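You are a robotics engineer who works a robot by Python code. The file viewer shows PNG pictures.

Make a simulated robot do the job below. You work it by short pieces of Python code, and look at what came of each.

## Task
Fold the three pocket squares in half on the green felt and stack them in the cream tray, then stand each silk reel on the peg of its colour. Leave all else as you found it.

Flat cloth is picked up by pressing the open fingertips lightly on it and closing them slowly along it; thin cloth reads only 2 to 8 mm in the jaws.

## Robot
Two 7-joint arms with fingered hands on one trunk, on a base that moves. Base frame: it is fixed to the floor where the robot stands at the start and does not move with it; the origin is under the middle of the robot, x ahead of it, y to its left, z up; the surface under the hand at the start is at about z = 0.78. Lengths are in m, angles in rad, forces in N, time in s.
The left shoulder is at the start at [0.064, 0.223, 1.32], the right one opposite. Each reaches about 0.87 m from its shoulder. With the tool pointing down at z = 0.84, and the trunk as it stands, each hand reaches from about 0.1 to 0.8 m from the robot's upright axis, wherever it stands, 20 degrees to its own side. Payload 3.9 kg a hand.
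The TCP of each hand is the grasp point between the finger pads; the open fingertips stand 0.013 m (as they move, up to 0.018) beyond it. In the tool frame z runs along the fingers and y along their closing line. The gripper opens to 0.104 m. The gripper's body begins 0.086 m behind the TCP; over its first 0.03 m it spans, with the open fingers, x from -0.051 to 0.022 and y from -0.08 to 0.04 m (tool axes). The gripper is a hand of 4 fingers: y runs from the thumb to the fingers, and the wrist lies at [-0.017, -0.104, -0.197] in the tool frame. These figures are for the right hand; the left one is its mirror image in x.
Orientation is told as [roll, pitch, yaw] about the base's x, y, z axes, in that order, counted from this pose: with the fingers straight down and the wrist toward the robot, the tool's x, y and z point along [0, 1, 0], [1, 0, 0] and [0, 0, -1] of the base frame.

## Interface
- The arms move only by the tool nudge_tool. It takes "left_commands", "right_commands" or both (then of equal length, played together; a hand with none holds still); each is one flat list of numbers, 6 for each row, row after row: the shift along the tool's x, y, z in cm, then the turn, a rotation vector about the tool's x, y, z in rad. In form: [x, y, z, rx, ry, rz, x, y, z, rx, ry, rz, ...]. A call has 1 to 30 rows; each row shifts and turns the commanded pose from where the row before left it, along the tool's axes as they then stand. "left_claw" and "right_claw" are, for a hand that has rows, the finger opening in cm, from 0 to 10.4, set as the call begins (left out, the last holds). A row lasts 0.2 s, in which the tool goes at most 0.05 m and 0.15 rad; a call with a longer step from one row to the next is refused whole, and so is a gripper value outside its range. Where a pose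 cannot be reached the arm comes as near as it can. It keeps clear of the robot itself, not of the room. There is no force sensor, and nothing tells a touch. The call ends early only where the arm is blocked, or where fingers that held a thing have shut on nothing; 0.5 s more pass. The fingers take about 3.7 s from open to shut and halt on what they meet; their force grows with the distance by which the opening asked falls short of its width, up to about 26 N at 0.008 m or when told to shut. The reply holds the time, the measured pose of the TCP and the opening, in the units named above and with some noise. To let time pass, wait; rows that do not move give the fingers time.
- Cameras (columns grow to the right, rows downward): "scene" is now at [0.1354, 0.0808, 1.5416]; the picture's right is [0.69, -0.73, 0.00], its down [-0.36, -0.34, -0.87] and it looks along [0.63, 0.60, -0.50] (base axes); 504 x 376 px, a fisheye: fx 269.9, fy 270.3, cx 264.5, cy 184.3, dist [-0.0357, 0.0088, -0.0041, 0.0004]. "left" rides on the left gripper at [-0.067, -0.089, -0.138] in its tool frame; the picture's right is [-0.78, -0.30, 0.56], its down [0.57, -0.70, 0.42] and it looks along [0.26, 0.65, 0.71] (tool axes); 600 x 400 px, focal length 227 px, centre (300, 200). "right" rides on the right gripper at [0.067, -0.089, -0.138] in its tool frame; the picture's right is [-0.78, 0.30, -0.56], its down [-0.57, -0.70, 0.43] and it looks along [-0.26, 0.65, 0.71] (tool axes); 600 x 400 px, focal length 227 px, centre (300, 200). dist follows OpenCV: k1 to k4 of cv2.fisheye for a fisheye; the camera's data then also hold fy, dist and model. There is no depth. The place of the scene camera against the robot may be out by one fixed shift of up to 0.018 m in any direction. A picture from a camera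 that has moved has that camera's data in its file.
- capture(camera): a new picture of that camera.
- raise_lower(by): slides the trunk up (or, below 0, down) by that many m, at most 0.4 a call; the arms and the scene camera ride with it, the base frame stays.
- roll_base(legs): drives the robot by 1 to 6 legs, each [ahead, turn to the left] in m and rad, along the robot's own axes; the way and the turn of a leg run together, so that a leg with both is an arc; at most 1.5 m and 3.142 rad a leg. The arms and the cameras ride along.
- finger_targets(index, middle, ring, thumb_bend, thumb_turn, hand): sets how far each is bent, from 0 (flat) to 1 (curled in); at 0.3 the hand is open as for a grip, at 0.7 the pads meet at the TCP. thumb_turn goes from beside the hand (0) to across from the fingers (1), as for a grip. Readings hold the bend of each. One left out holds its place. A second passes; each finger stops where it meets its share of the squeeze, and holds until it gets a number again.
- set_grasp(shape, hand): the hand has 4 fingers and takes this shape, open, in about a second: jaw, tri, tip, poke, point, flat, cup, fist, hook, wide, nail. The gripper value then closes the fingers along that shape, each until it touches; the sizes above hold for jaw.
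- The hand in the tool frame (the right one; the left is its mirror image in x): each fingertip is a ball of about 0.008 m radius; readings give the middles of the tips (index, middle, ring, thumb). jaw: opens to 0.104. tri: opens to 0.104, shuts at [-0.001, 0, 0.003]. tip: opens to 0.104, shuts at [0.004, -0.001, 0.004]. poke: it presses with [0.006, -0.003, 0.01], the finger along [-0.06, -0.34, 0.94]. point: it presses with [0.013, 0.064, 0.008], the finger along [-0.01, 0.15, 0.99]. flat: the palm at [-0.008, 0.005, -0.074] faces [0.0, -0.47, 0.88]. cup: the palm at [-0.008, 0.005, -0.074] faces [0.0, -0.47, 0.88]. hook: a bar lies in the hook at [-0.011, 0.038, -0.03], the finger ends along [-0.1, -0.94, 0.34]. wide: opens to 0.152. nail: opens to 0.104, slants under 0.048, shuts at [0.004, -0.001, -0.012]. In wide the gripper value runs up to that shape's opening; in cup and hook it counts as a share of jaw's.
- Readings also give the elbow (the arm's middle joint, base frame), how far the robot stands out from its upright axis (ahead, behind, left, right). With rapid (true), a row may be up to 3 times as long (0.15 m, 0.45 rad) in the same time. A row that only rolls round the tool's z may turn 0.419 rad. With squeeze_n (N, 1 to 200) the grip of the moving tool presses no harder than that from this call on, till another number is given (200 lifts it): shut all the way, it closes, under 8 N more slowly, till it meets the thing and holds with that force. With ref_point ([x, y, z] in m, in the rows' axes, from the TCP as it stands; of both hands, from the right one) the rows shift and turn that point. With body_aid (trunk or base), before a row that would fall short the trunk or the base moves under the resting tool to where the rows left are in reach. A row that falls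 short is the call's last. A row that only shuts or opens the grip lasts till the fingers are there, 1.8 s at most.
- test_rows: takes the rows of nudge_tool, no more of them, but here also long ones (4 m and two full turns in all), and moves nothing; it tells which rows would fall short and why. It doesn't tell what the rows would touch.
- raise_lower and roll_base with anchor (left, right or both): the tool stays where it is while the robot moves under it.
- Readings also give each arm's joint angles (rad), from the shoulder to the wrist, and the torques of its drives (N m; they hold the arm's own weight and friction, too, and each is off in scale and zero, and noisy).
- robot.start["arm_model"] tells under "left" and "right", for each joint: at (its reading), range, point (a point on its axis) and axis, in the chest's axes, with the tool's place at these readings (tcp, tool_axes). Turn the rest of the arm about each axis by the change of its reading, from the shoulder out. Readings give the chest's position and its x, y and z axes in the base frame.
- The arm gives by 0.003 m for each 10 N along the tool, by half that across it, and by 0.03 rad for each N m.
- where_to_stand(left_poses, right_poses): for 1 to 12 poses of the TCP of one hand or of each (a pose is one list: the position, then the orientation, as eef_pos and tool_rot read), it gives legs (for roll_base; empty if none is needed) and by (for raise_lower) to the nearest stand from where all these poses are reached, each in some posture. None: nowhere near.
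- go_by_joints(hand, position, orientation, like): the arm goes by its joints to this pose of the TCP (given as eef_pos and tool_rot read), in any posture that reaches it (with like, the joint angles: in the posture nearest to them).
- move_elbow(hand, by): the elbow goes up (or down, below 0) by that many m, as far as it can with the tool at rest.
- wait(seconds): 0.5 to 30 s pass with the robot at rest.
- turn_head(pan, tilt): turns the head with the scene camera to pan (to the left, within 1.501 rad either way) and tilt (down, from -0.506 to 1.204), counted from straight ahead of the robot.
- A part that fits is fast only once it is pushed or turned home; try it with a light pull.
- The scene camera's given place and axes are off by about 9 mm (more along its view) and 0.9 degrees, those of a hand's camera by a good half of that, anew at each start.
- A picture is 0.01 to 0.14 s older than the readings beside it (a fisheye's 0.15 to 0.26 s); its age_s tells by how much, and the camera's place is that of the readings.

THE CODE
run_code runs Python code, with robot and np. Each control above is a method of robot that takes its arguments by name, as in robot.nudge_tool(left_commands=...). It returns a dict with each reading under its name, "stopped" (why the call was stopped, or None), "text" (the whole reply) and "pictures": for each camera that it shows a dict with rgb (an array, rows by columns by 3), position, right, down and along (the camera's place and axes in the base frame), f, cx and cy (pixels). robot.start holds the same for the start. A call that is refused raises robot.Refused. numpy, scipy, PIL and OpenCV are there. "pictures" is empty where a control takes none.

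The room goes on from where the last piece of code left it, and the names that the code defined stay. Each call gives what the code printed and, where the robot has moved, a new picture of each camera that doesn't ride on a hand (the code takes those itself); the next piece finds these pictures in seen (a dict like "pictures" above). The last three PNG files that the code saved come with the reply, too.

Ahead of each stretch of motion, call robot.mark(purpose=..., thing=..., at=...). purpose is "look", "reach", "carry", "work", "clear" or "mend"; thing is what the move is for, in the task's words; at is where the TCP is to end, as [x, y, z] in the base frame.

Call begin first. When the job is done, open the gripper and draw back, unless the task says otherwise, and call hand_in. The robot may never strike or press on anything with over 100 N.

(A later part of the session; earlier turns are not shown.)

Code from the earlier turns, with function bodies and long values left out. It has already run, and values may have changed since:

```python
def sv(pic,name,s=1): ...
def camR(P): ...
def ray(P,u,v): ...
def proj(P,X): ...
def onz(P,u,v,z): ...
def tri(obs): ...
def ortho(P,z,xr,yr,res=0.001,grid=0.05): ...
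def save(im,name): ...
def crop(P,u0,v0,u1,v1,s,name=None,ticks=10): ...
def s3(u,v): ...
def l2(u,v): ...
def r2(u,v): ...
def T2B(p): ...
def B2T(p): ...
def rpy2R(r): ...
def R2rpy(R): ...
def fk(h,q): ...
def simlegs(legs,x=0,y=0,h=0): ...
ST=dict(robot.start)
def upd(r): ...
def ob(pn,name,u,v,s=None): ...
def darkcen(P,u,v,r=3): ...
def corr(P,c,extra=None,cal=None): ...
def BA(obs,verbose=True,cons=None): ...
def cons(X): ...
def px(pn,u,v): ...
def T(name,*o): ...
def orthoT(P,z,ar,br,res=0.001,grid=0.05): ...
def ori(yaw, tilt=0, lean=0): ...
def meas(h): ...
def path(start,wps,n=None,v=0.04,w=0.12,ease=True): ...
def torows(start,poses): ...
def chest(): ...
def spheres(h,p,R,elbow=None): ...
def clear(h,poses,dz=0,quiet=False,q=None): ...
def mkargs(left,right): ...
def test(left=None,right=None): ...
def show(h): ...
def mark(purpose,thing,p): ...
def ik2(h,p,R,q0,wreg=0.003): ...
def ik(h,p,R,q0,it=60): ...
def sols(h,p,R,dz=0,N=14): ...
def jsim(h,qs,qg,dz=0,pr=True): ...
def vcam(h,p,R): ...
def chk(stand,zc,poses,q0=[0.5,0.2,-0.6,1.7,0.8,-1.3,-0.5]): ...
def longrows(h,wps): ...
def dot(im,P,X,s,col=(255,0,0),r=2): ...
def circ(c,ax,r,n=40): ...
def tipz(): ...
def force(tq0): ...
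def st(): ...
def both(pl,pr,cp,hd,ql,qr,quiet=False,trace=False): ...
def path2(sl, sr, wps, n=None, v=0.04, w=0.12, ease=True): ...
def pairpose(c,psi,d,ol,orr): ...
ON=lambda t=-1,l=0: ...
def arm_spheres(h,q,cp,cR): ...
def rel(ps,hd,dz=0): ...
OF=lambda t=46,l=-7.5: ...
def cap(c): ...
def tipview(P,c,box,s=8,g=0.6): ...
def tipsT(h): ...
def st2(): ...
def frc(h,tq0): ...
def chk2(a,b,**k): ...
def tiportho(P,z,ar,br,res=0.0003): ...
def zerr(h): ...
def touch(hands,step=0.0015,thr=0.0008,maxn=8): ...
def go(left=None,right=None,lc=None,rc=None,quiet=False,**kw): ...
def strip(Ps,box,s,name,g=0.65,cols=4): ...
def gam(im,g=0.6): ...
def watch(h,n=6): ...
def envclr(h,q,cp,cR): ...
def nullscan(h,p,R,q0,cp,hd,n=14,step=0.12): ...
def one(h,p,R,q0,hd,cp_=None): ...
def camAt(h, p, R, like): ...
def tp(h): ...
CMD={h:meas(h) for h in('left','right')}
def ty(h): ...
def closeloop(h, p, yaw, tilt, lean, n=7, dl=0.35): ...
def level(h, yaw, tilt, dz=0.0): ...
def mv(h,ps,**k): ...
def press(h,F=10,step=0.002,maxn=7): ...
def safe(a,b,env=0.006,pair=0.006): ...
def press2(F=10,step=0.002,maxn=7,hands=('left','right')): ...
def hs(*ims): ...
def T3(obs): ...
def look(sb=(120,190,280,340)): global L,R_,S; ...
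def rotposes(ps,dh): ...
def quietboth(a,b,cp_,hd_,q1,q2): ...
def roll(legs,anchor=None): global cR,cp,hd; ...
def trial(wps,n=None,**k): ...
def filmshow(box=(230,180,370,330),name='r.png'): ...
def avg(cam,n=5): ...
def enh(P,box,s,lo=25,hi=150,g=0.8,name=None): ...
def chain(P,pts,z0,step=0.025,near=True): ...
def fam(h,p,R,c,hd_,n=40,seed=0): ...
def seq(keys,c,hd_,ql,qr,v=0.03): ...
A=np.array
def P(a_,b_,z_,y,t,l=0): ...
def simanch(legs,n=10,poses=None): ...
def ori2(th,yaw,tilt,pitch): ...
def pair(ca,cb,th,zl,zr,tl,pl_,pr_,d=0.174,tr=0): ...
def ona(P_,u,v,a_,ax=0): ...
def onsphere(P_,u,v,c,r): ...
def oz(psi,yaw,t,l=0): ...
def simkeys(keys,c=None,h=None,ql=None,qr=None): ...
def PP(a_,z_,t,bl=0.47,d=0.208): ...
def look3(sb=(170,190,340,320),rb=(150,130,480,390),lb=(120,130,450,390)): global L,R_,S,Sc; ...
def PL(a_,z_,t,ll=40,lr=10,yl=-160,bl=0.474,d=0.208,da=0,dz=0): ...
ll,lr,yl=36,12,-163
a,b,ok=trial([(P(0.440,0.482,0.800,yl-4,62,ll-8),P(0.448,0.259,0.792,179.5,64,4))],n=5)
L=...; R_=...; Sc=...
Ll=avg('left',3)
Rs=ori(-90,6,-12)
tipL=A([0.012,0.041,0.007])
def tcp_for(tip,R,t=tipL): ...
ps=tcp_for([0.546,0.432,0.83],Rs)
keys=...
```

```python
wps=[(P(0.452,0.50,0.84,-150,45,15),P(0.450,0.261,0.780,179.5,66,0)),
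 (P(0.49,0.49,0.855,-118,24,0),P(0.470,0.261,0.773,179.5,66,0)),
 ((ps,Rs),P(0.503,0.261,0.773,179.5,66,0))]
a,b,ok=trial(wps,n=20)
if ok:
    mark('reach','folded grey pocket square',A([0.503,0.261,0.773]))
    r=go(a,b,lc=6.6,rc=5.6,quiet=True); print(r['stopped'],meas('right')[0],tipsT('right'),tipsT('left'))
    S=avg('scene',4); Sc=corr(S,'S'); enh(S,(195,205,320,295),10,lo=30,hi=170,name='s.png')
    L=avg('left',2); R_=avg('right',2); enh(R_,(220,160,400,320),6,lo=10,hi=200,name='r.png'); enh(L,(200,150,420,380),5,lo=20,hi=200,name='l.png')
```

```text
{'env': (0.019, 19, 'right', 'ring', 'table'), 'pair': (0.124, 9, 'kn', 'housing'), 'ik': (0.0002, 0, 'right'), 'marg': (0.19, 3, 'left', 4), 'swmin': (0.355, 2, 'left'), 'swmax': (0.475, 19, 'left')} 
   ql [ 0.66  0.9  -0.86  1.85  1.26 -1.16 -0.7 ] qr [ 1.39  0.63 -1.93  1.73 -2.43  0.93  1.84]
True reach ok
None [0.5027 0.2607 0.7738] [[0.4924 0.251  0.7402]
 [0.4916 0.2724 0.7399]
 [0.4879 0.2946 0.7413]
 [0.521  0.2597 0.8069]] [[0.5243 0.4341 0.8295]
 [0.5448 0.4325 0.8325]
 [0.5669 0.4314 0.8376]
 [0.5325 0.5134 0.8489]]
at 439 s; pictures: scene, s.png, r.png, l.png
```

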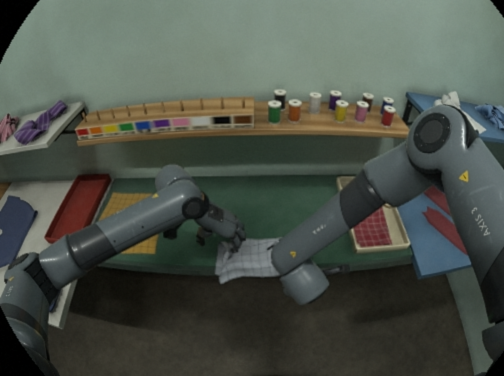

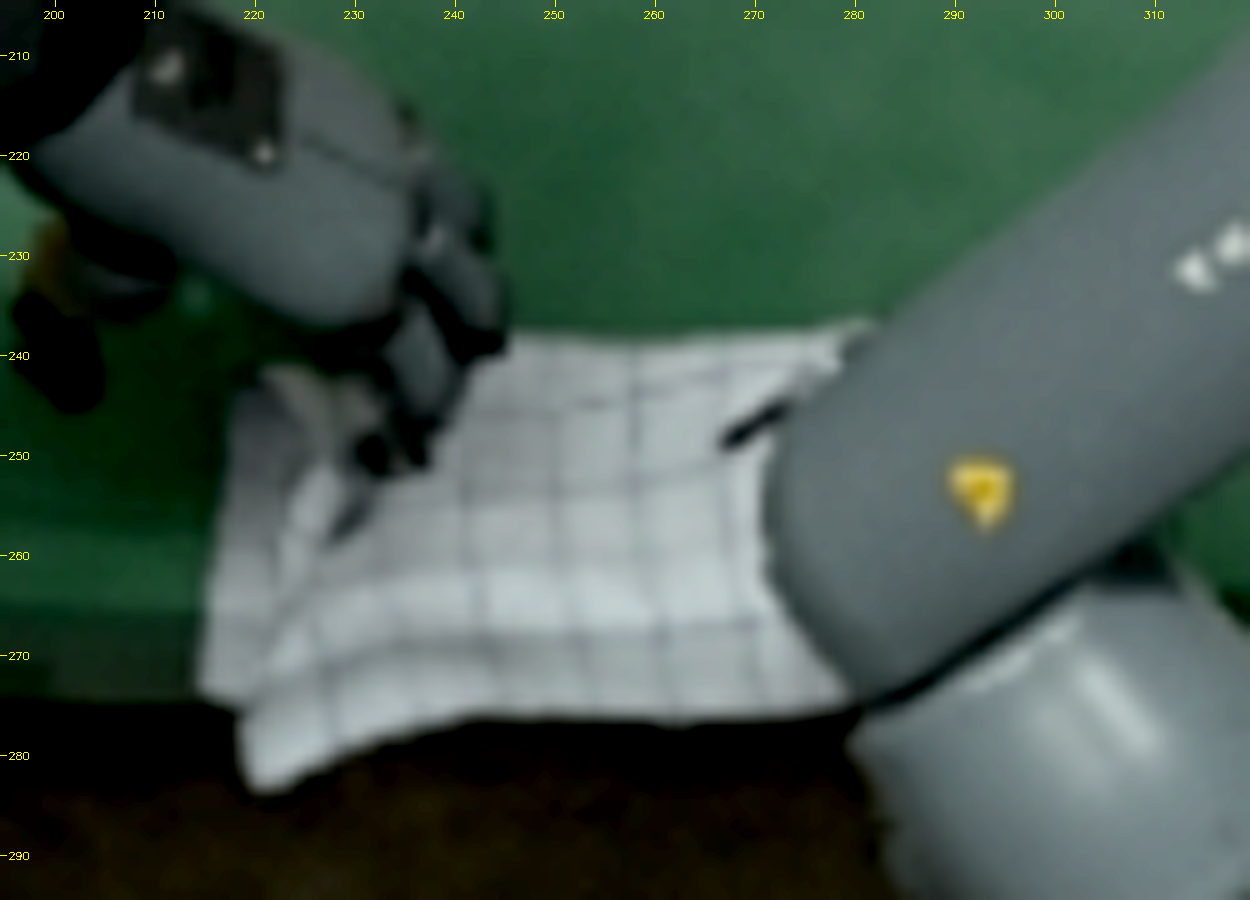

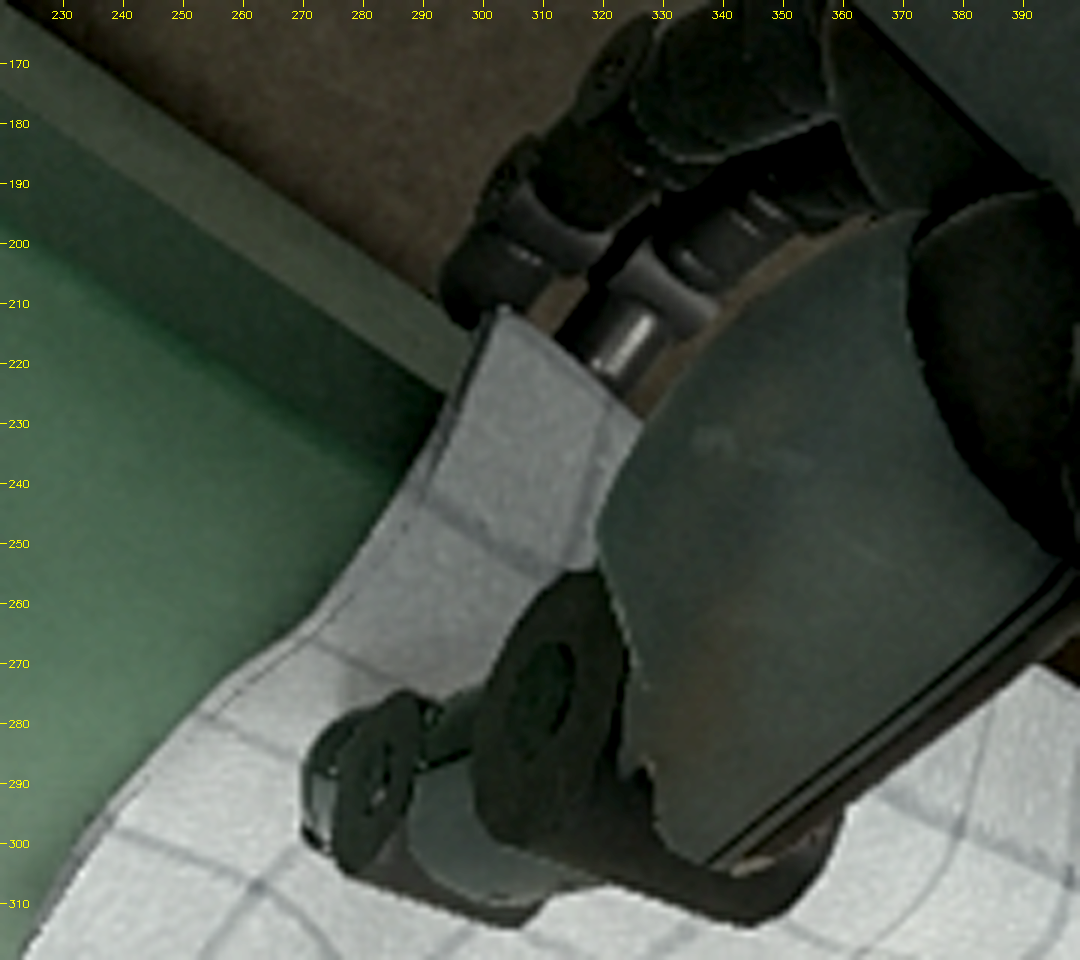

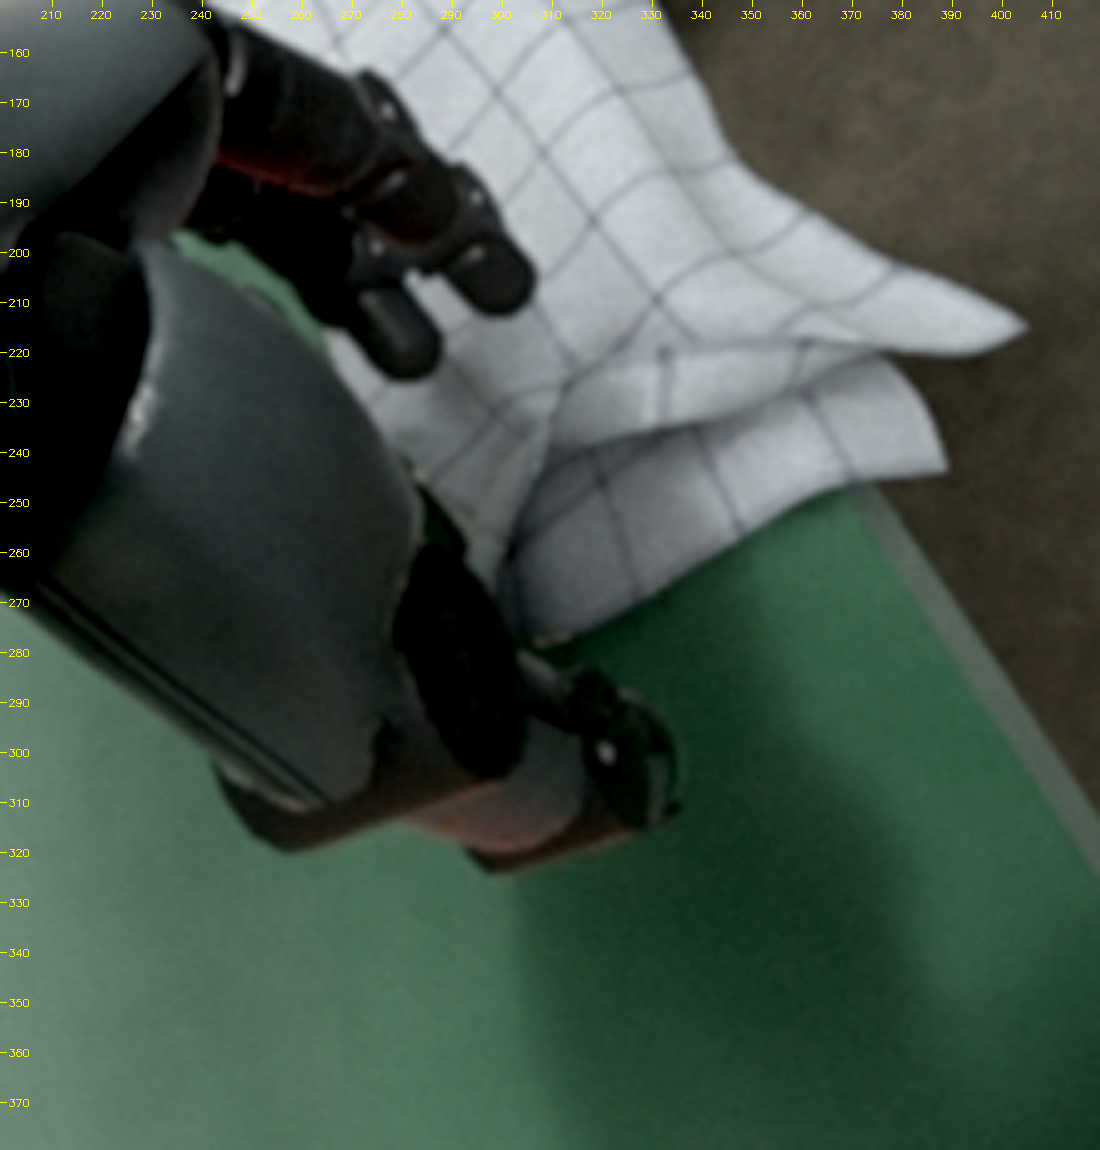

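```python
print([ona(R_,304,211,a_).round(4) for a_ in (0.482,0.487,0.492)],ona(R_,290,242,0.783,2).round(4))
Rr=ori(179.5,66,0)
pts=[(0.5035,0.265,0.773),(0.5035,0.2655,0.773),(0.502,0.2655,0.7735),(0.500,0.2655,0.774),(0.4975,0.2655,0.775),(0.495,0.2655,0.776),(0.4925,0.2655,0.777),(0.490,0.2655,0.778),(0.488,0.2655,0.779),(0.487,0.2655,0.7795)]
r=mv('right',[(A(p),Rr) for p in pts],c=0); print(r['stopped'],ST['right_grip_width'])
film=[cap('right')]; watch('right',4); filmshow((240,180,370,320))
```

```text
[array([0.482 , 0.2452, 0.7656]), array([0.487 , 0.2489, 0.7551]), array([0.492 , 0.2527, 0.7447])] [0.5001 0.2476 0.783 ]
None 0.0084
442.1 0.0006 [[0.0072, 0.005, 0.0046], [-0.0106, 0.0157, 0.0038], [-0.0016, -0.0095, 0.0036]] [0.7747 0.7654 0.7885] [-4.7  2.5  7.5]
442.7 0.0 [[0.0072, 0.005, 0.0046], [-0.0113, 0.0121, 0.0021], [-0.0027, -0.0067, 0.0029]] [0.7748 0.7695 0.7863] [-4.6  2.1  6.3]
at 443 s; pictures: scene, r.png
```

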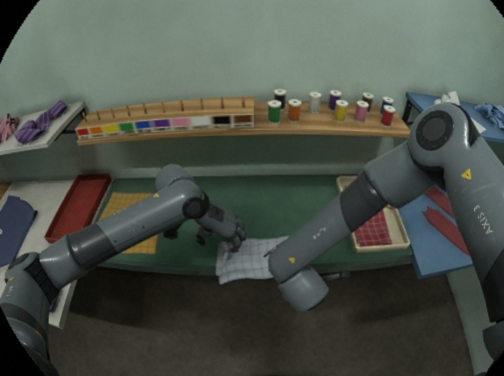

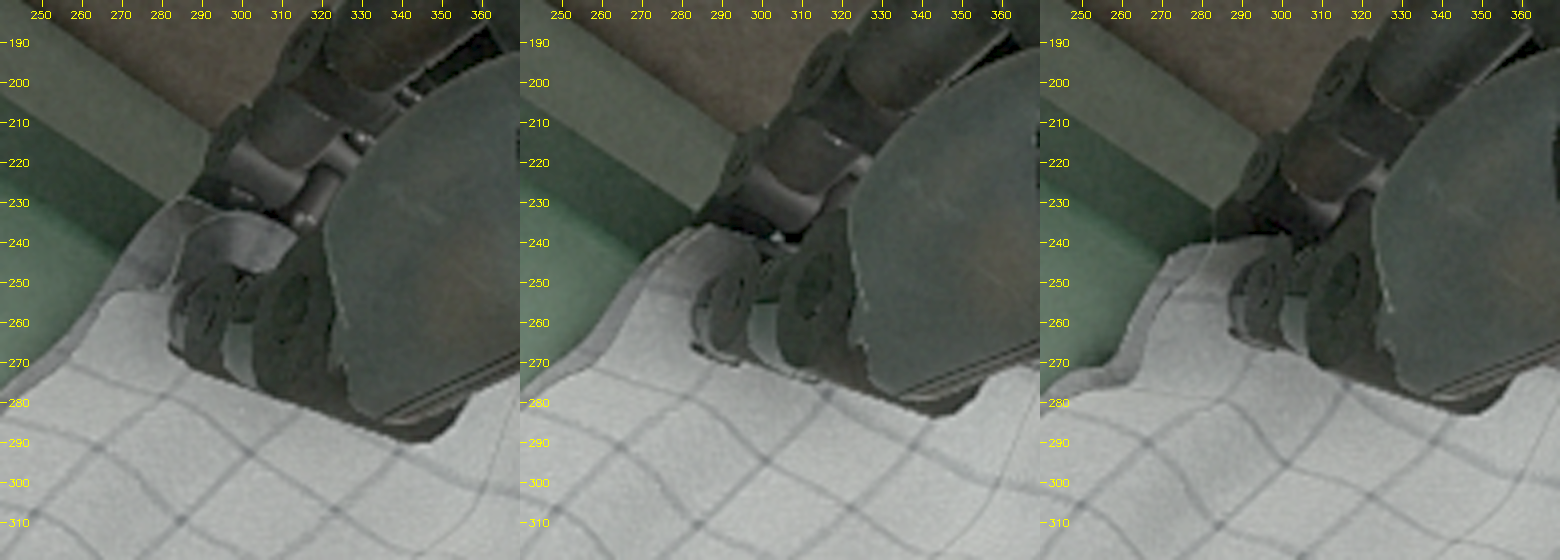

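```python
R_=avg('right',6); enh(R_,(245,205,345,295),11,lo=5,hi=150,name='r.png')
L=avg('left',4); enh(L,(230,20,400,200),6,lo=20,hi=220,name='l.png')
print(ST['right_fingertips'],ST['right_bend'],tipsT('right'),meas('right')[0],proj(L,T2B(meas('right')[0])))
```

```text
[[0.0072, 0.005, 0.0046], [-0.0113, 0.0121, 0.0021], [-0.0298, 0.0037, 0.0007], [-0.0027, -0.0067, 0.0029]] [0.67, 0.68, 0.71, 0.7, 1.0] [[0.4881 0.2578 0.7748]
 [0.4831 0.2764 0.7695]
 [0.4853 0.2948 0.7778]
 [0.4913 0.2676 0.7863]] [0.486  0.265  0.7813] [287.2803  96.9211]
at 443 s; pictures: r.png, l.png
```

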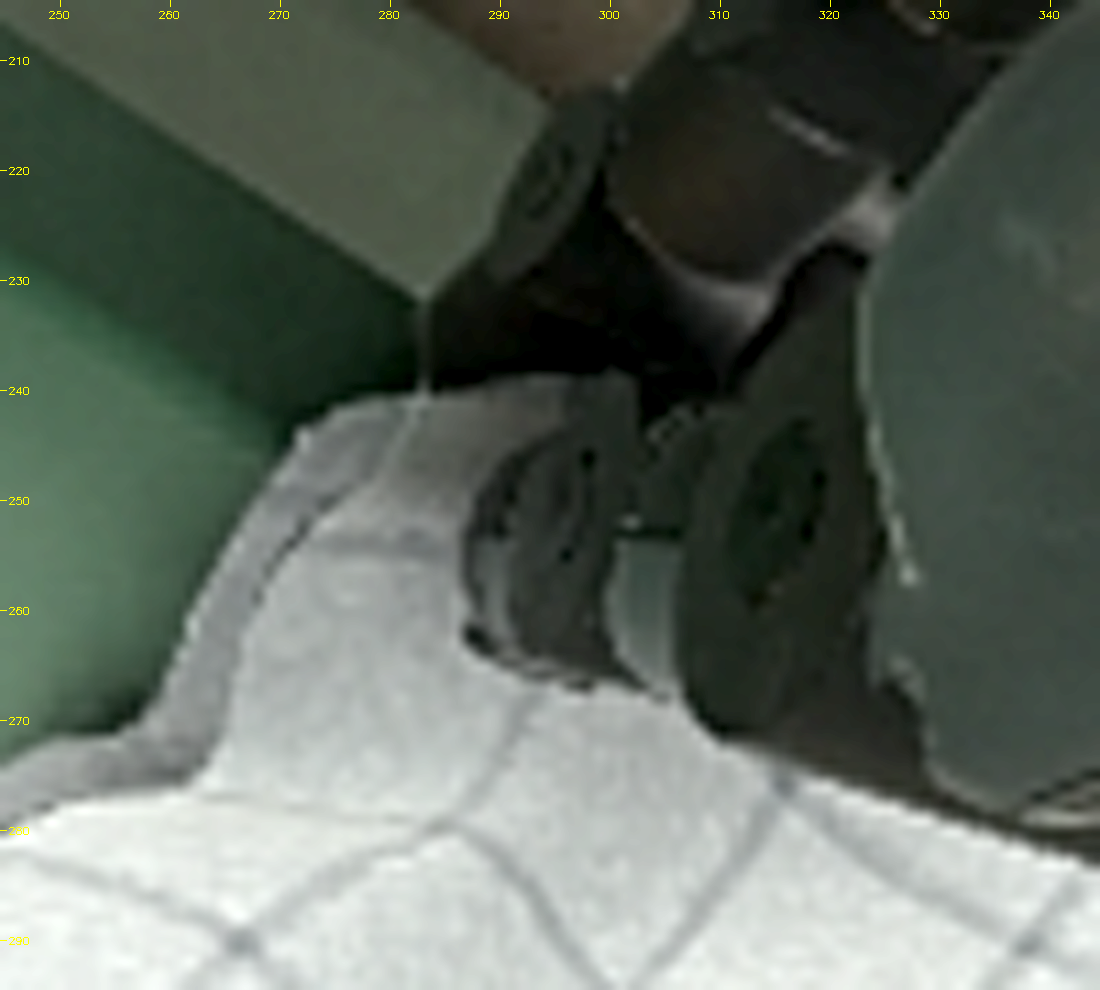

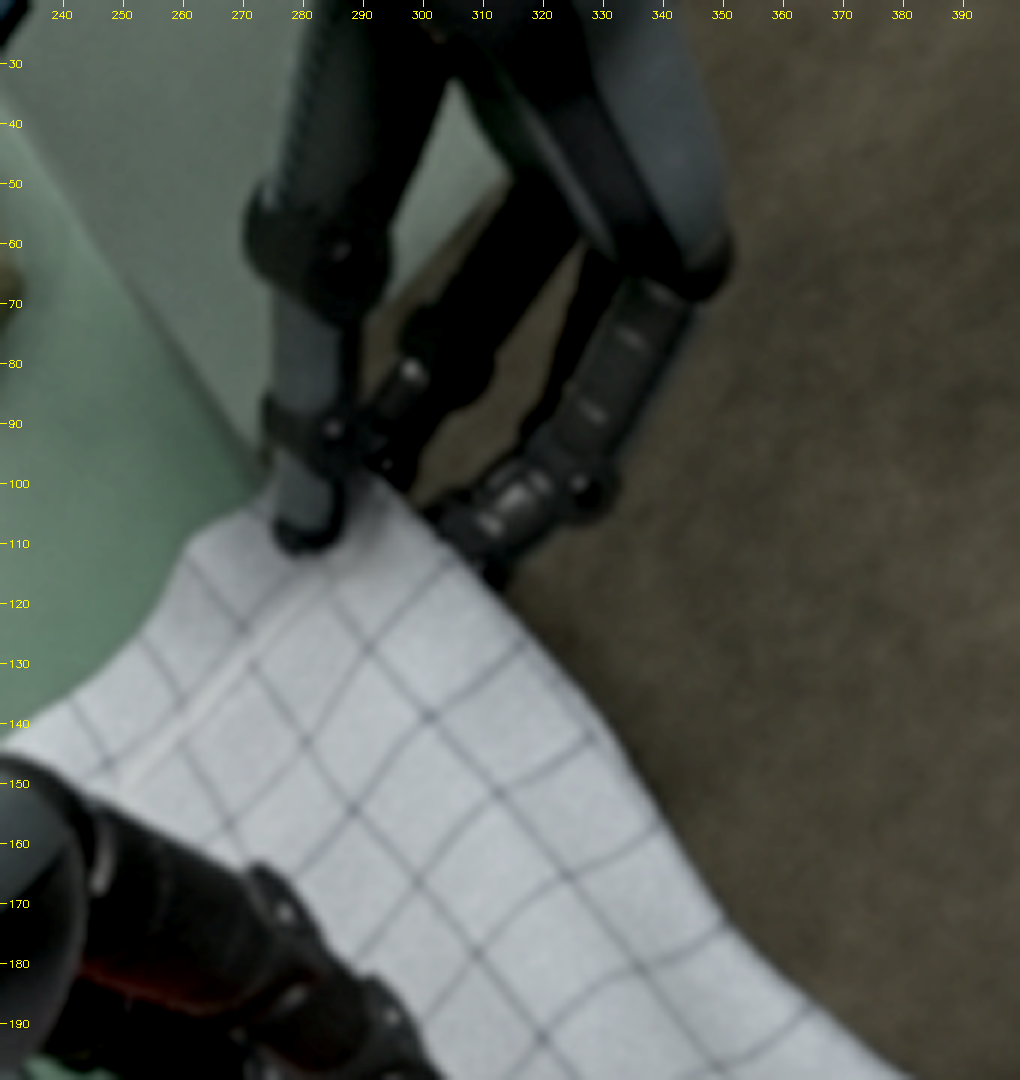

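```python
Rs=ori(-90,1,-12); tipL=A(ST['left_fingertips'][1])
print(tipL)
def tf(tip): return (tcp_for(tip,Rs,tipL),Rs)
pr=(A([0.485,0.2655,0.782]),Rr)
a,b,ok=trial([(tf([0.543,0.424,0.803]),pr),(tf([0.543,0.436,0.7965]),pr),(tf([0.545,0.468,0.7965]),pr)],n=10)
if ok:
    mark('work','smooth the folded grey pocket square',tf([0.545,0.468,0.7965])[0])
    r=go(a,b,quiet=True); print(r['stopped'],tipsT('left'))
    S=avg('scene',4); Sc=corr(S,'S'); enh(S,(195,205,320,295),10,lo=30,hi=170,name='s.png')
    L=avg('left',2); R_=avg('right',2); enh(R_,(300,250,520,400),5,lo=10,hi=200,name='r.png'); enh(L,(230,130,430,330),5,lo=20,hi=200,name='l.png')
```

```text
[0.0108 0.041  0.0035]
{'env': (0.036, 0, 'right', 'index', 'table'), 'pair': (0.129, 0, 'kn', 'housing'), 'ik': (0.0001, 2, 'right'), 'marg': (0.37, 0, 'right', 3), 'swmin': (0.419, 5, 'right'), 'swmax': (0.508, 9, 'left')} 
   ql [ 0.64  0.88 -0.86  1.69  1.37 -1.17 -0.84] qr [ 1.46  0.59 -1.99  1.78 -2.43  0.94  1.95]
True reach ok
None [[0.5242 0.4714 0.7948]
 [0.5449 0.4698 0.796 ]
 [0.5673 0.4687 0.7992]
 [0.5342 0.5509 0.813 ]]
at 446 s; pictures: scene, s.png, r.png, l.png
```

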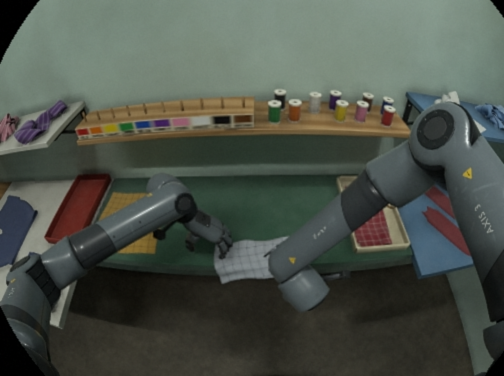

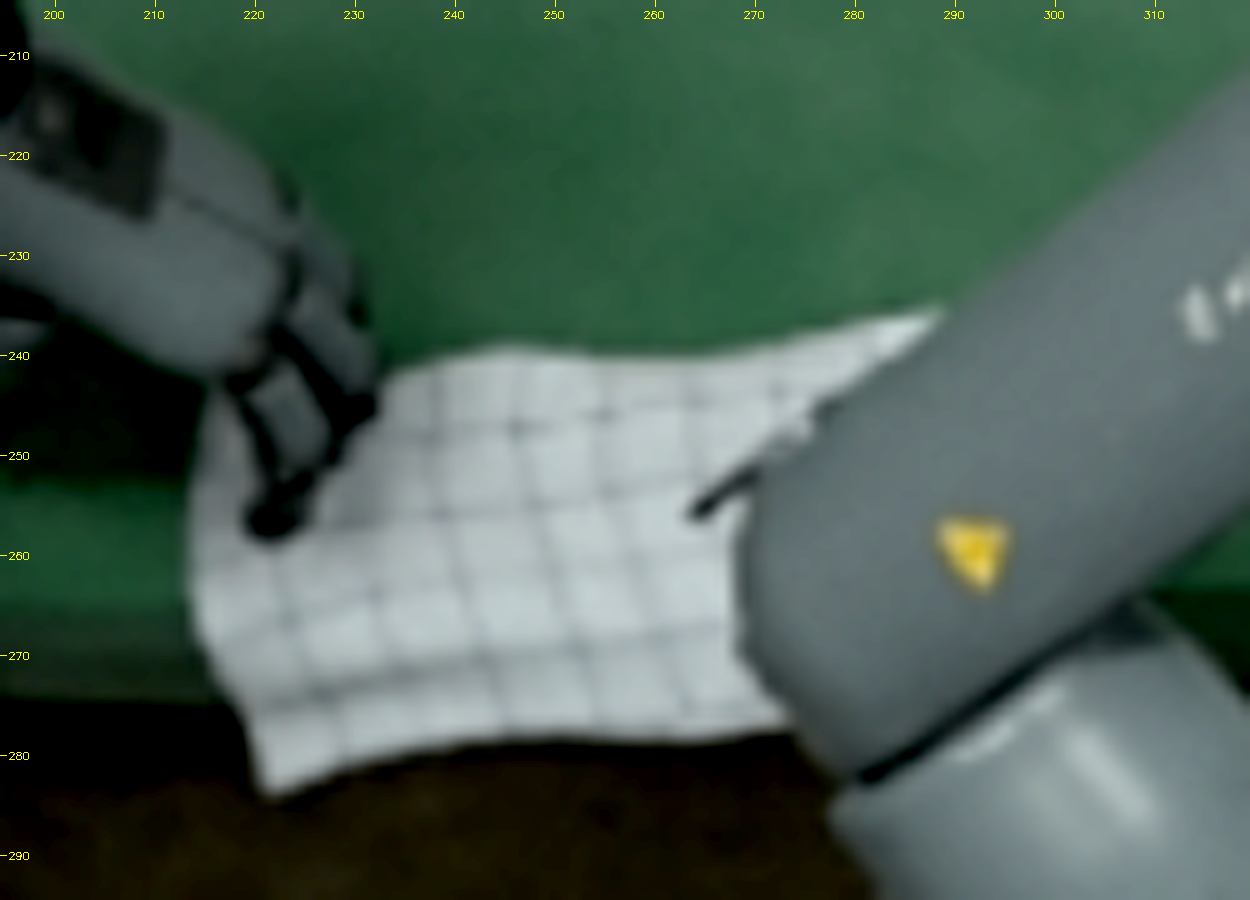

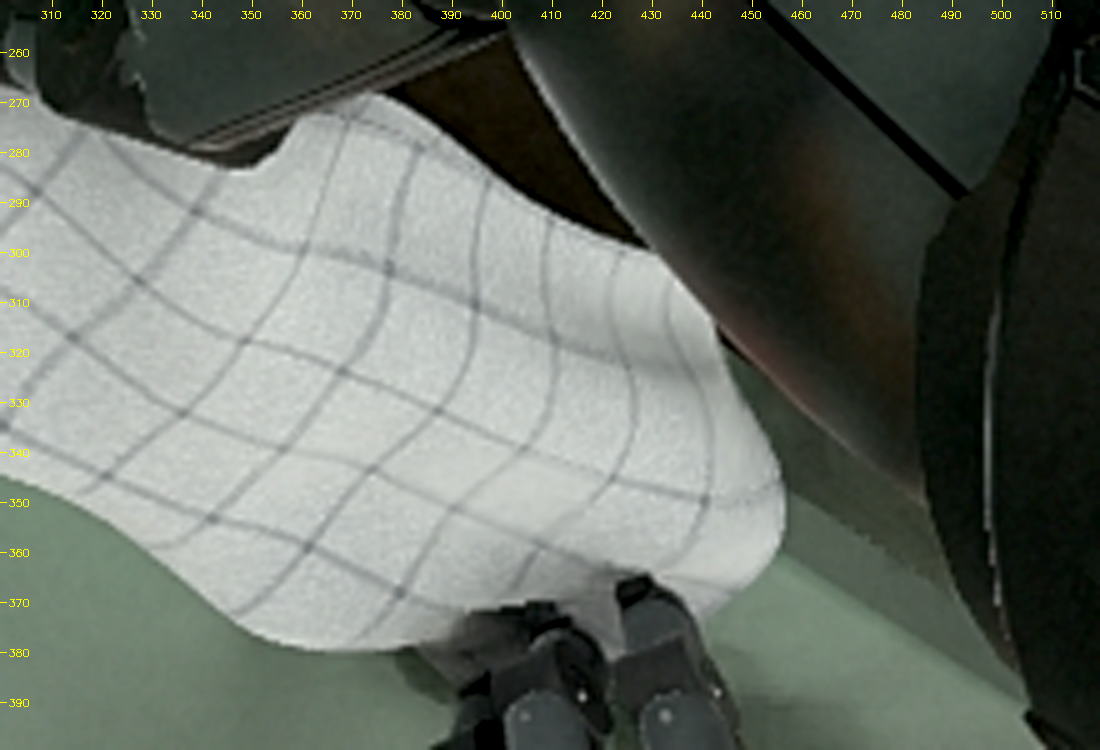

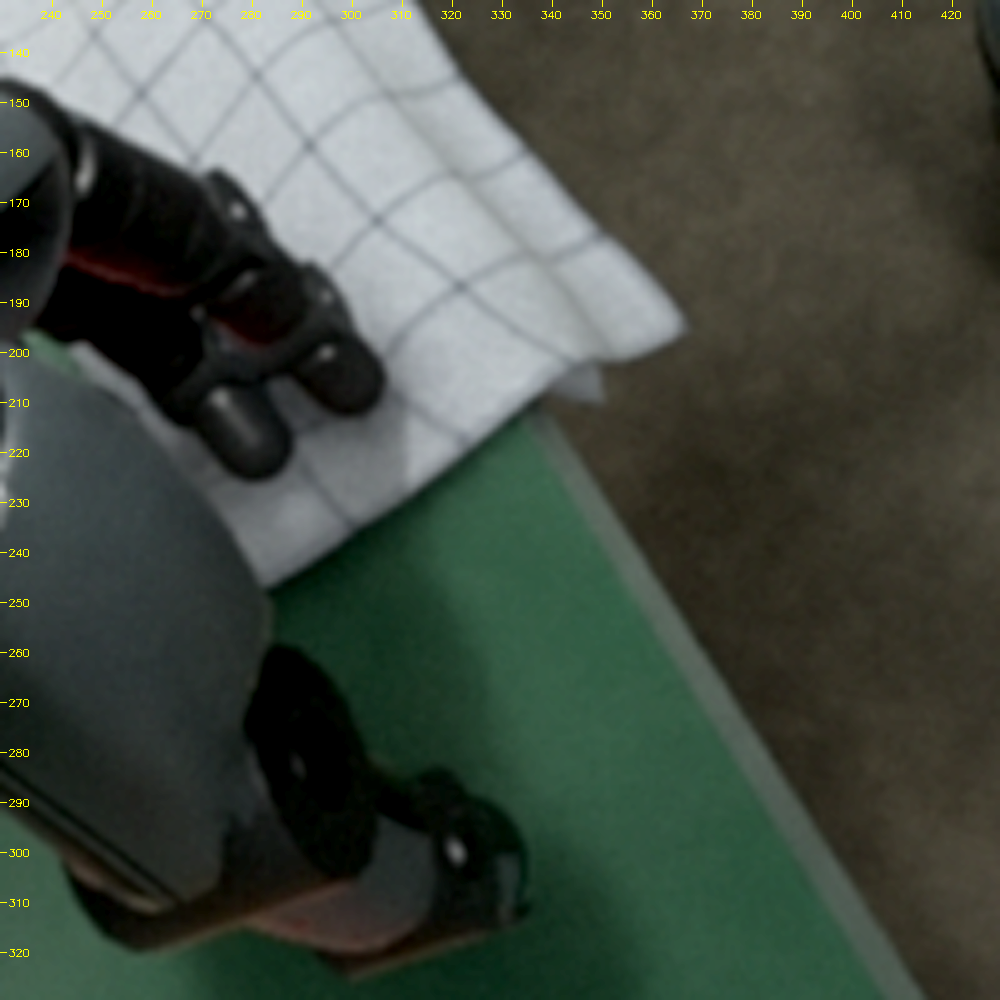

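```python
L0=L; p0=CMD['left'][0]
r=mv('left',[(p0+A([0.0005,0,-0.0015]),Rs),(p0+A([0.004,0,-0.002]),Rs),(p0+A([0.009,0,-0.002]),Rs)]); print(r['stopped'],tipsT('left'),meas('left')[0]-CMD['left'][0])
L=avg('left',3); enh(L,(260,150,400,270),8,lo=20,hi=200,name='l.png')
for P_ in (L0,L): print(ona(P_,333,210,0.779,2).round(4))
S=avg('scene',4); Sc=corr(S,'S'); enh(S,(195,225,300,295),10,lo=30,hi=170,name='s.png')
```

```text
None [[0.5329 0.4711 0.7926]
 [0.5536 0.4695 0.7937]
 [0.576  0.4685 0.7969]
 [0.5429 0.5506 0.8108]] [-0.0003  0.0016 -0.0008]
[0.503  0.4887 0.779 ]
[0.5113 0.489  0.779 ]
at 446 s; pictures: scene, l.png, s.png
```

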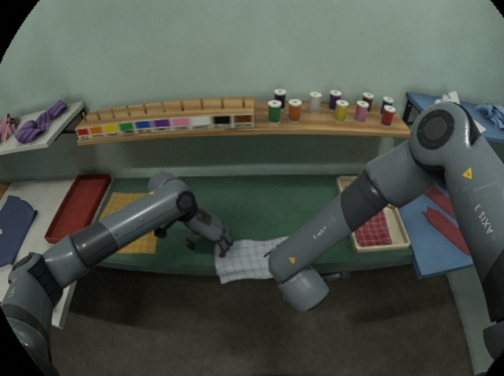

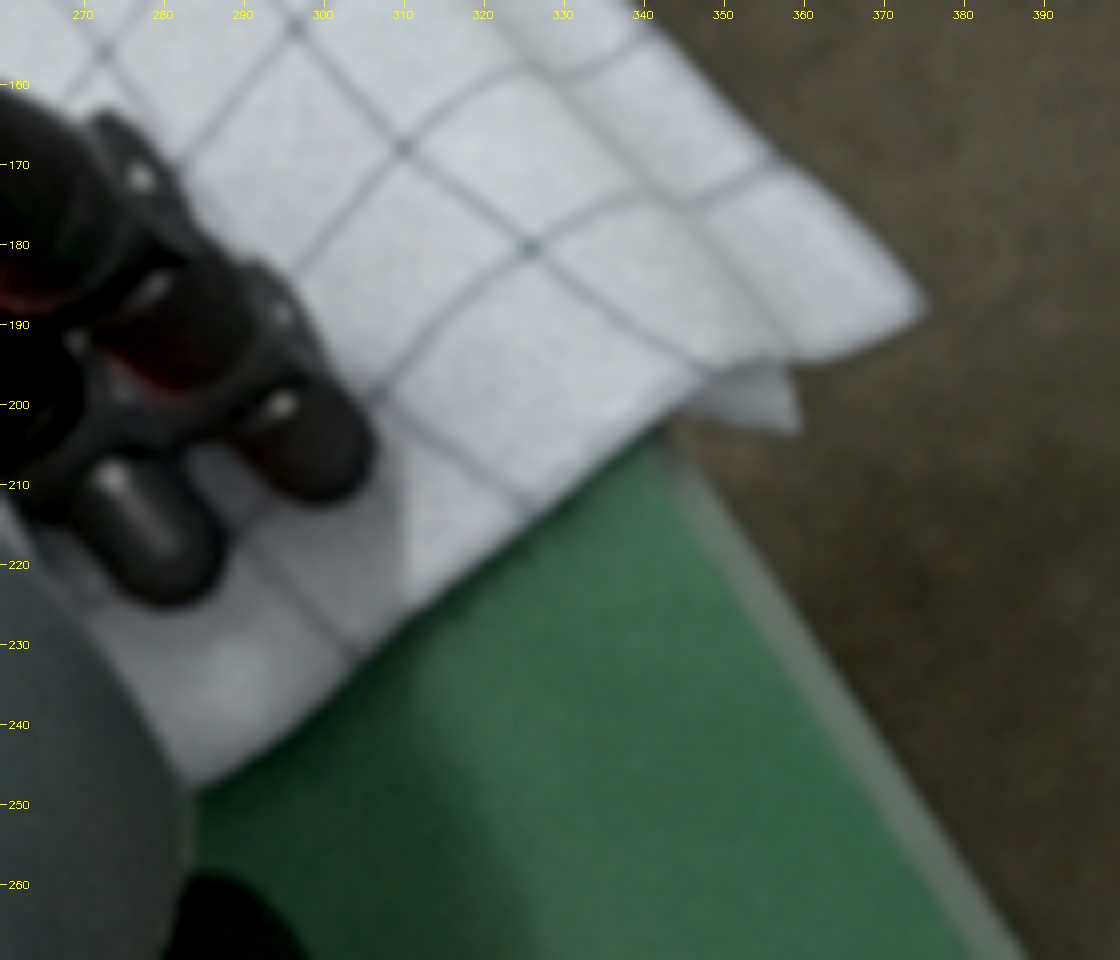

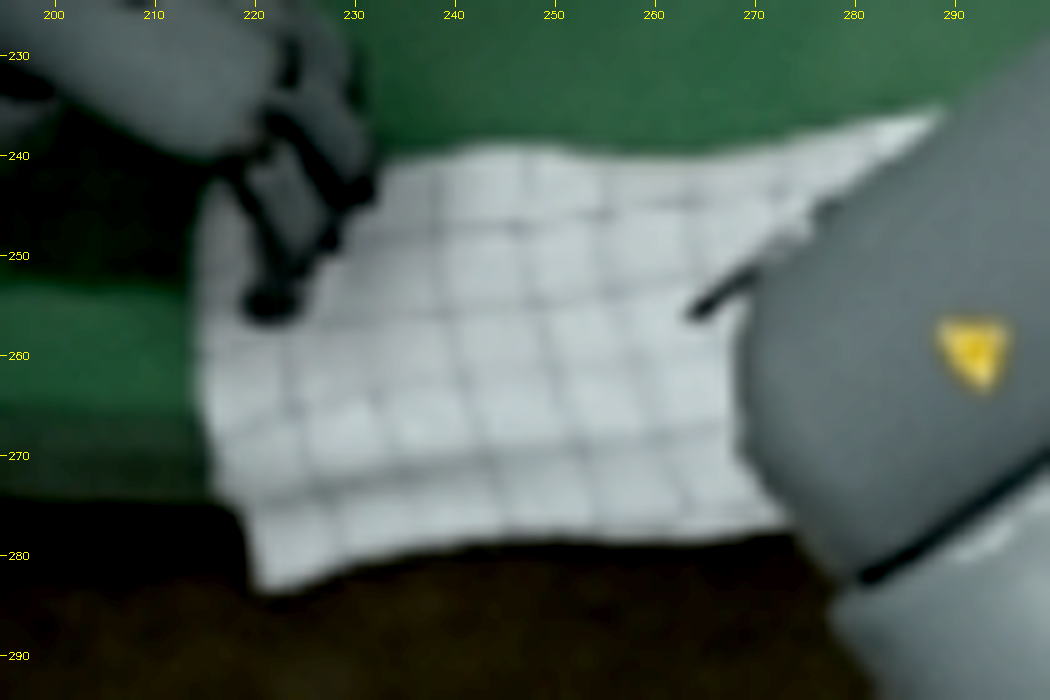

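```python
p0=CMD['left'][0]
r=mv('left',[(p0+A([0.0003,-0.0005,-0.002]),Rs),(p0+A([0.004,-0.001,-0.0025]),Rs),(p0+A([0.008,-0.0015,-0.0025]),Rs),(p0+A([0.012,-0.002,-0.0025]),Rs)]); print(r['stopped'],tipsT('left'),meas('left')[0]-CMD['left'][0])
L=avg('left',3); enh(L,(260,140,400,260),8,lo=20,hi=200,name='l.png')
S=avg('scene',4); Sc=corr(S,'S'); enh(S,(195,225,300,295),10,lo=30,hi=170,name='s.png')
```

```text
None [[0.545  0.4691 0.7908]
 [0.5665 0.4687 0.7916]
 [0.5881 0.4664 0.7951]
 [0.555  0.5485 0.809 ]] [-0.0002  0.0016 -0.0001]
at 448 s; pictures: scene, l.png, s.png
```

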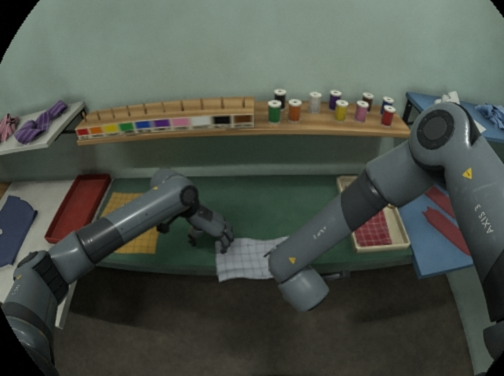

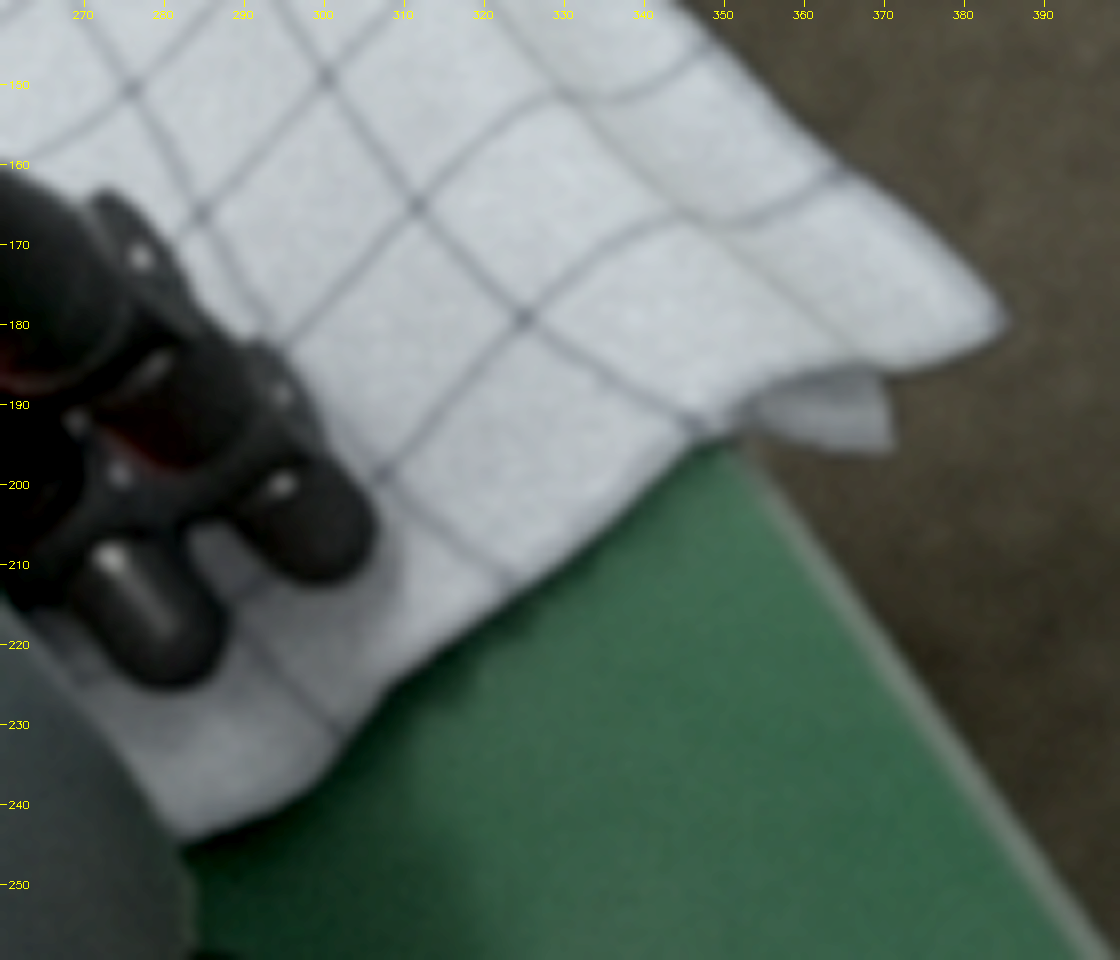

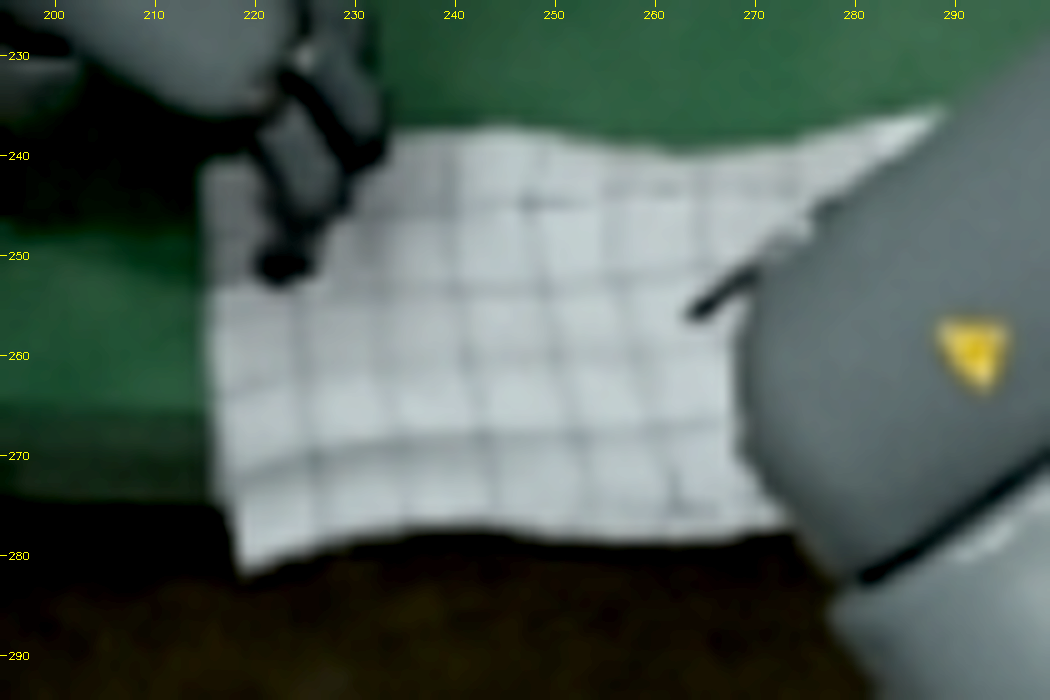

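```python
p0=CMD['left'][0]
r=mv('left',[(p0+A([0.004,0,0]),Rs),(p0+A([0.009,0,0]),Rs),(p0+A([0.013,0,0]),Rs)]); 
L=avg('left',3); enh(L,(260,130,410,260),7,lo=20,hi=200,name='l.png')
S=avg('scene',4); Sc=corr(S,'S'); enh(S,(195,225,300,295),10,lo=30,hi=170,name='s.png')
```

```text
at 449 s; pictures: scene, l.png, s.png
```

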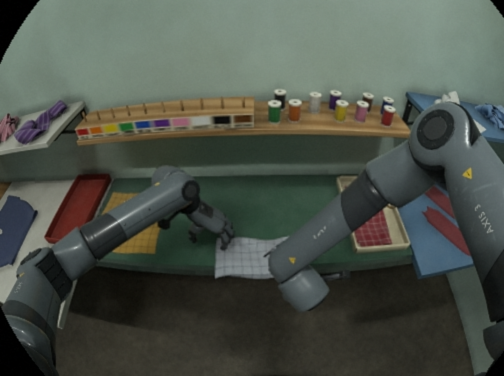

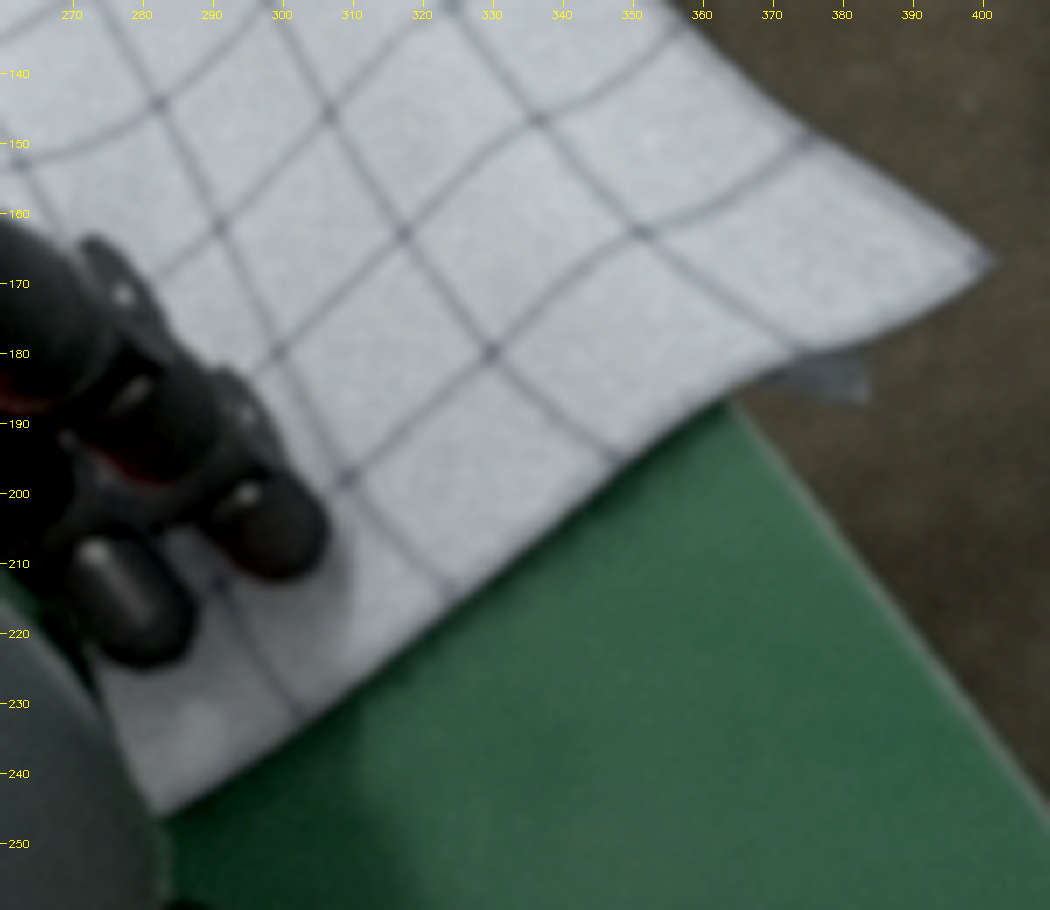

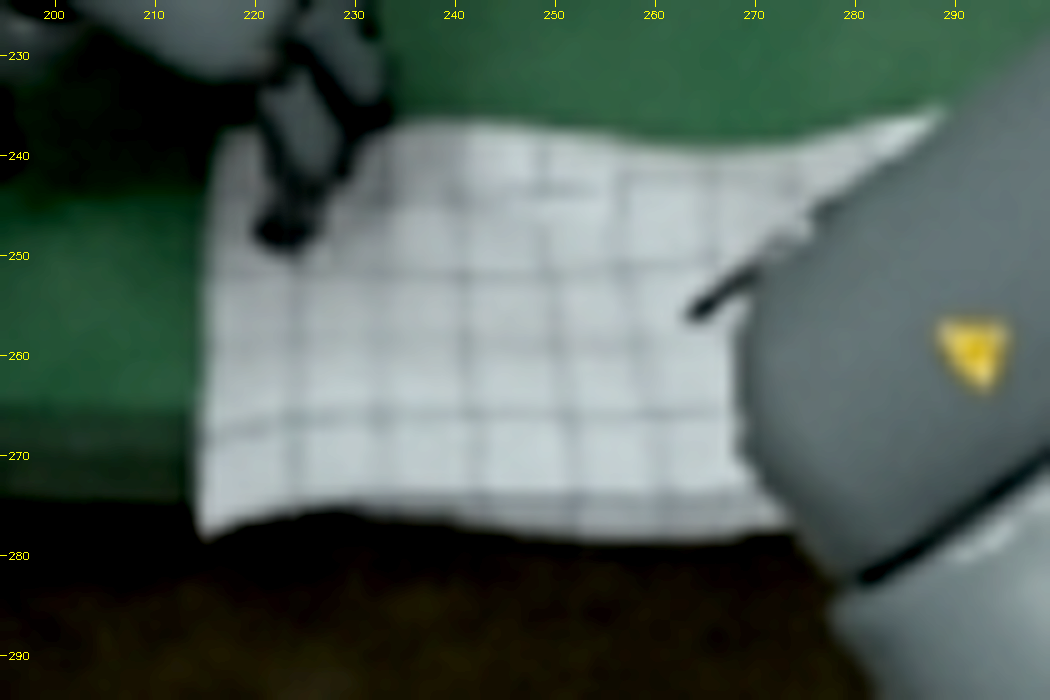

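```python
p0=CMD['left'][0]; pr=CMD['right']
wps=[((p0+A([-0.003,0,0.02]),Rs),pr),(P(0.52,0.505,0.865,-58,28,-4),pr),(P(0.455,0.485,0.83,-20,60,0),pr),(P(0.44,0.469,0.785,0,79,0),pr),(P(0.455,0.468,0.779,0,80,0),pr)]
a,b,ok=trial(wps)
print(len(a))
if ok:
    mark('reach','folded grey pocket square',A([0.50,0.468,0.779]))
    r=go(a,None,quiet=True); print(r['stopped'],tipsT('left'),ST['left_joint angles'])
    L=avg('left',3); enh(L,(220,130,420,340),5,lo=20,hi=200,name='l.png')
    S=avg('scene',4); Sc=corr(S,'S'); enh(S,(195,225,300,295),10,lo=30,hi=170,name='s.png')
```

```text
{'env': (0.037, 0, 'right', 'ring', 'table'), 'pair': (0.122, 20, 'cam', 'kn'), 'ik': (0.0001, 2, 'right'), 'marg': (0.34, 8, 'left', 4), 'swmin': (0.362, 10, 'left'), 'swmax': (0.55, 20, 'left')} 
   ql [-0.37 -0.04 -0.43  1.29  0.22  1.13 -0.39] qr [ 1.41  0.62 -1.95  1.79 -2.45  0.96  1.91]
True reach ok
21
None [[0.4673 0.4596 0.8162]
 [0.4671 0.4801 0.817 ]
 [0.4633 0.5028 0.8186]
 [0.4518 0.4697 0.7361]] [-0.349, 0.054, -0.532, 1.344, 0.379, 1.129, -0.483]
at 453 s; pictures: scene, l.png, s.png
```

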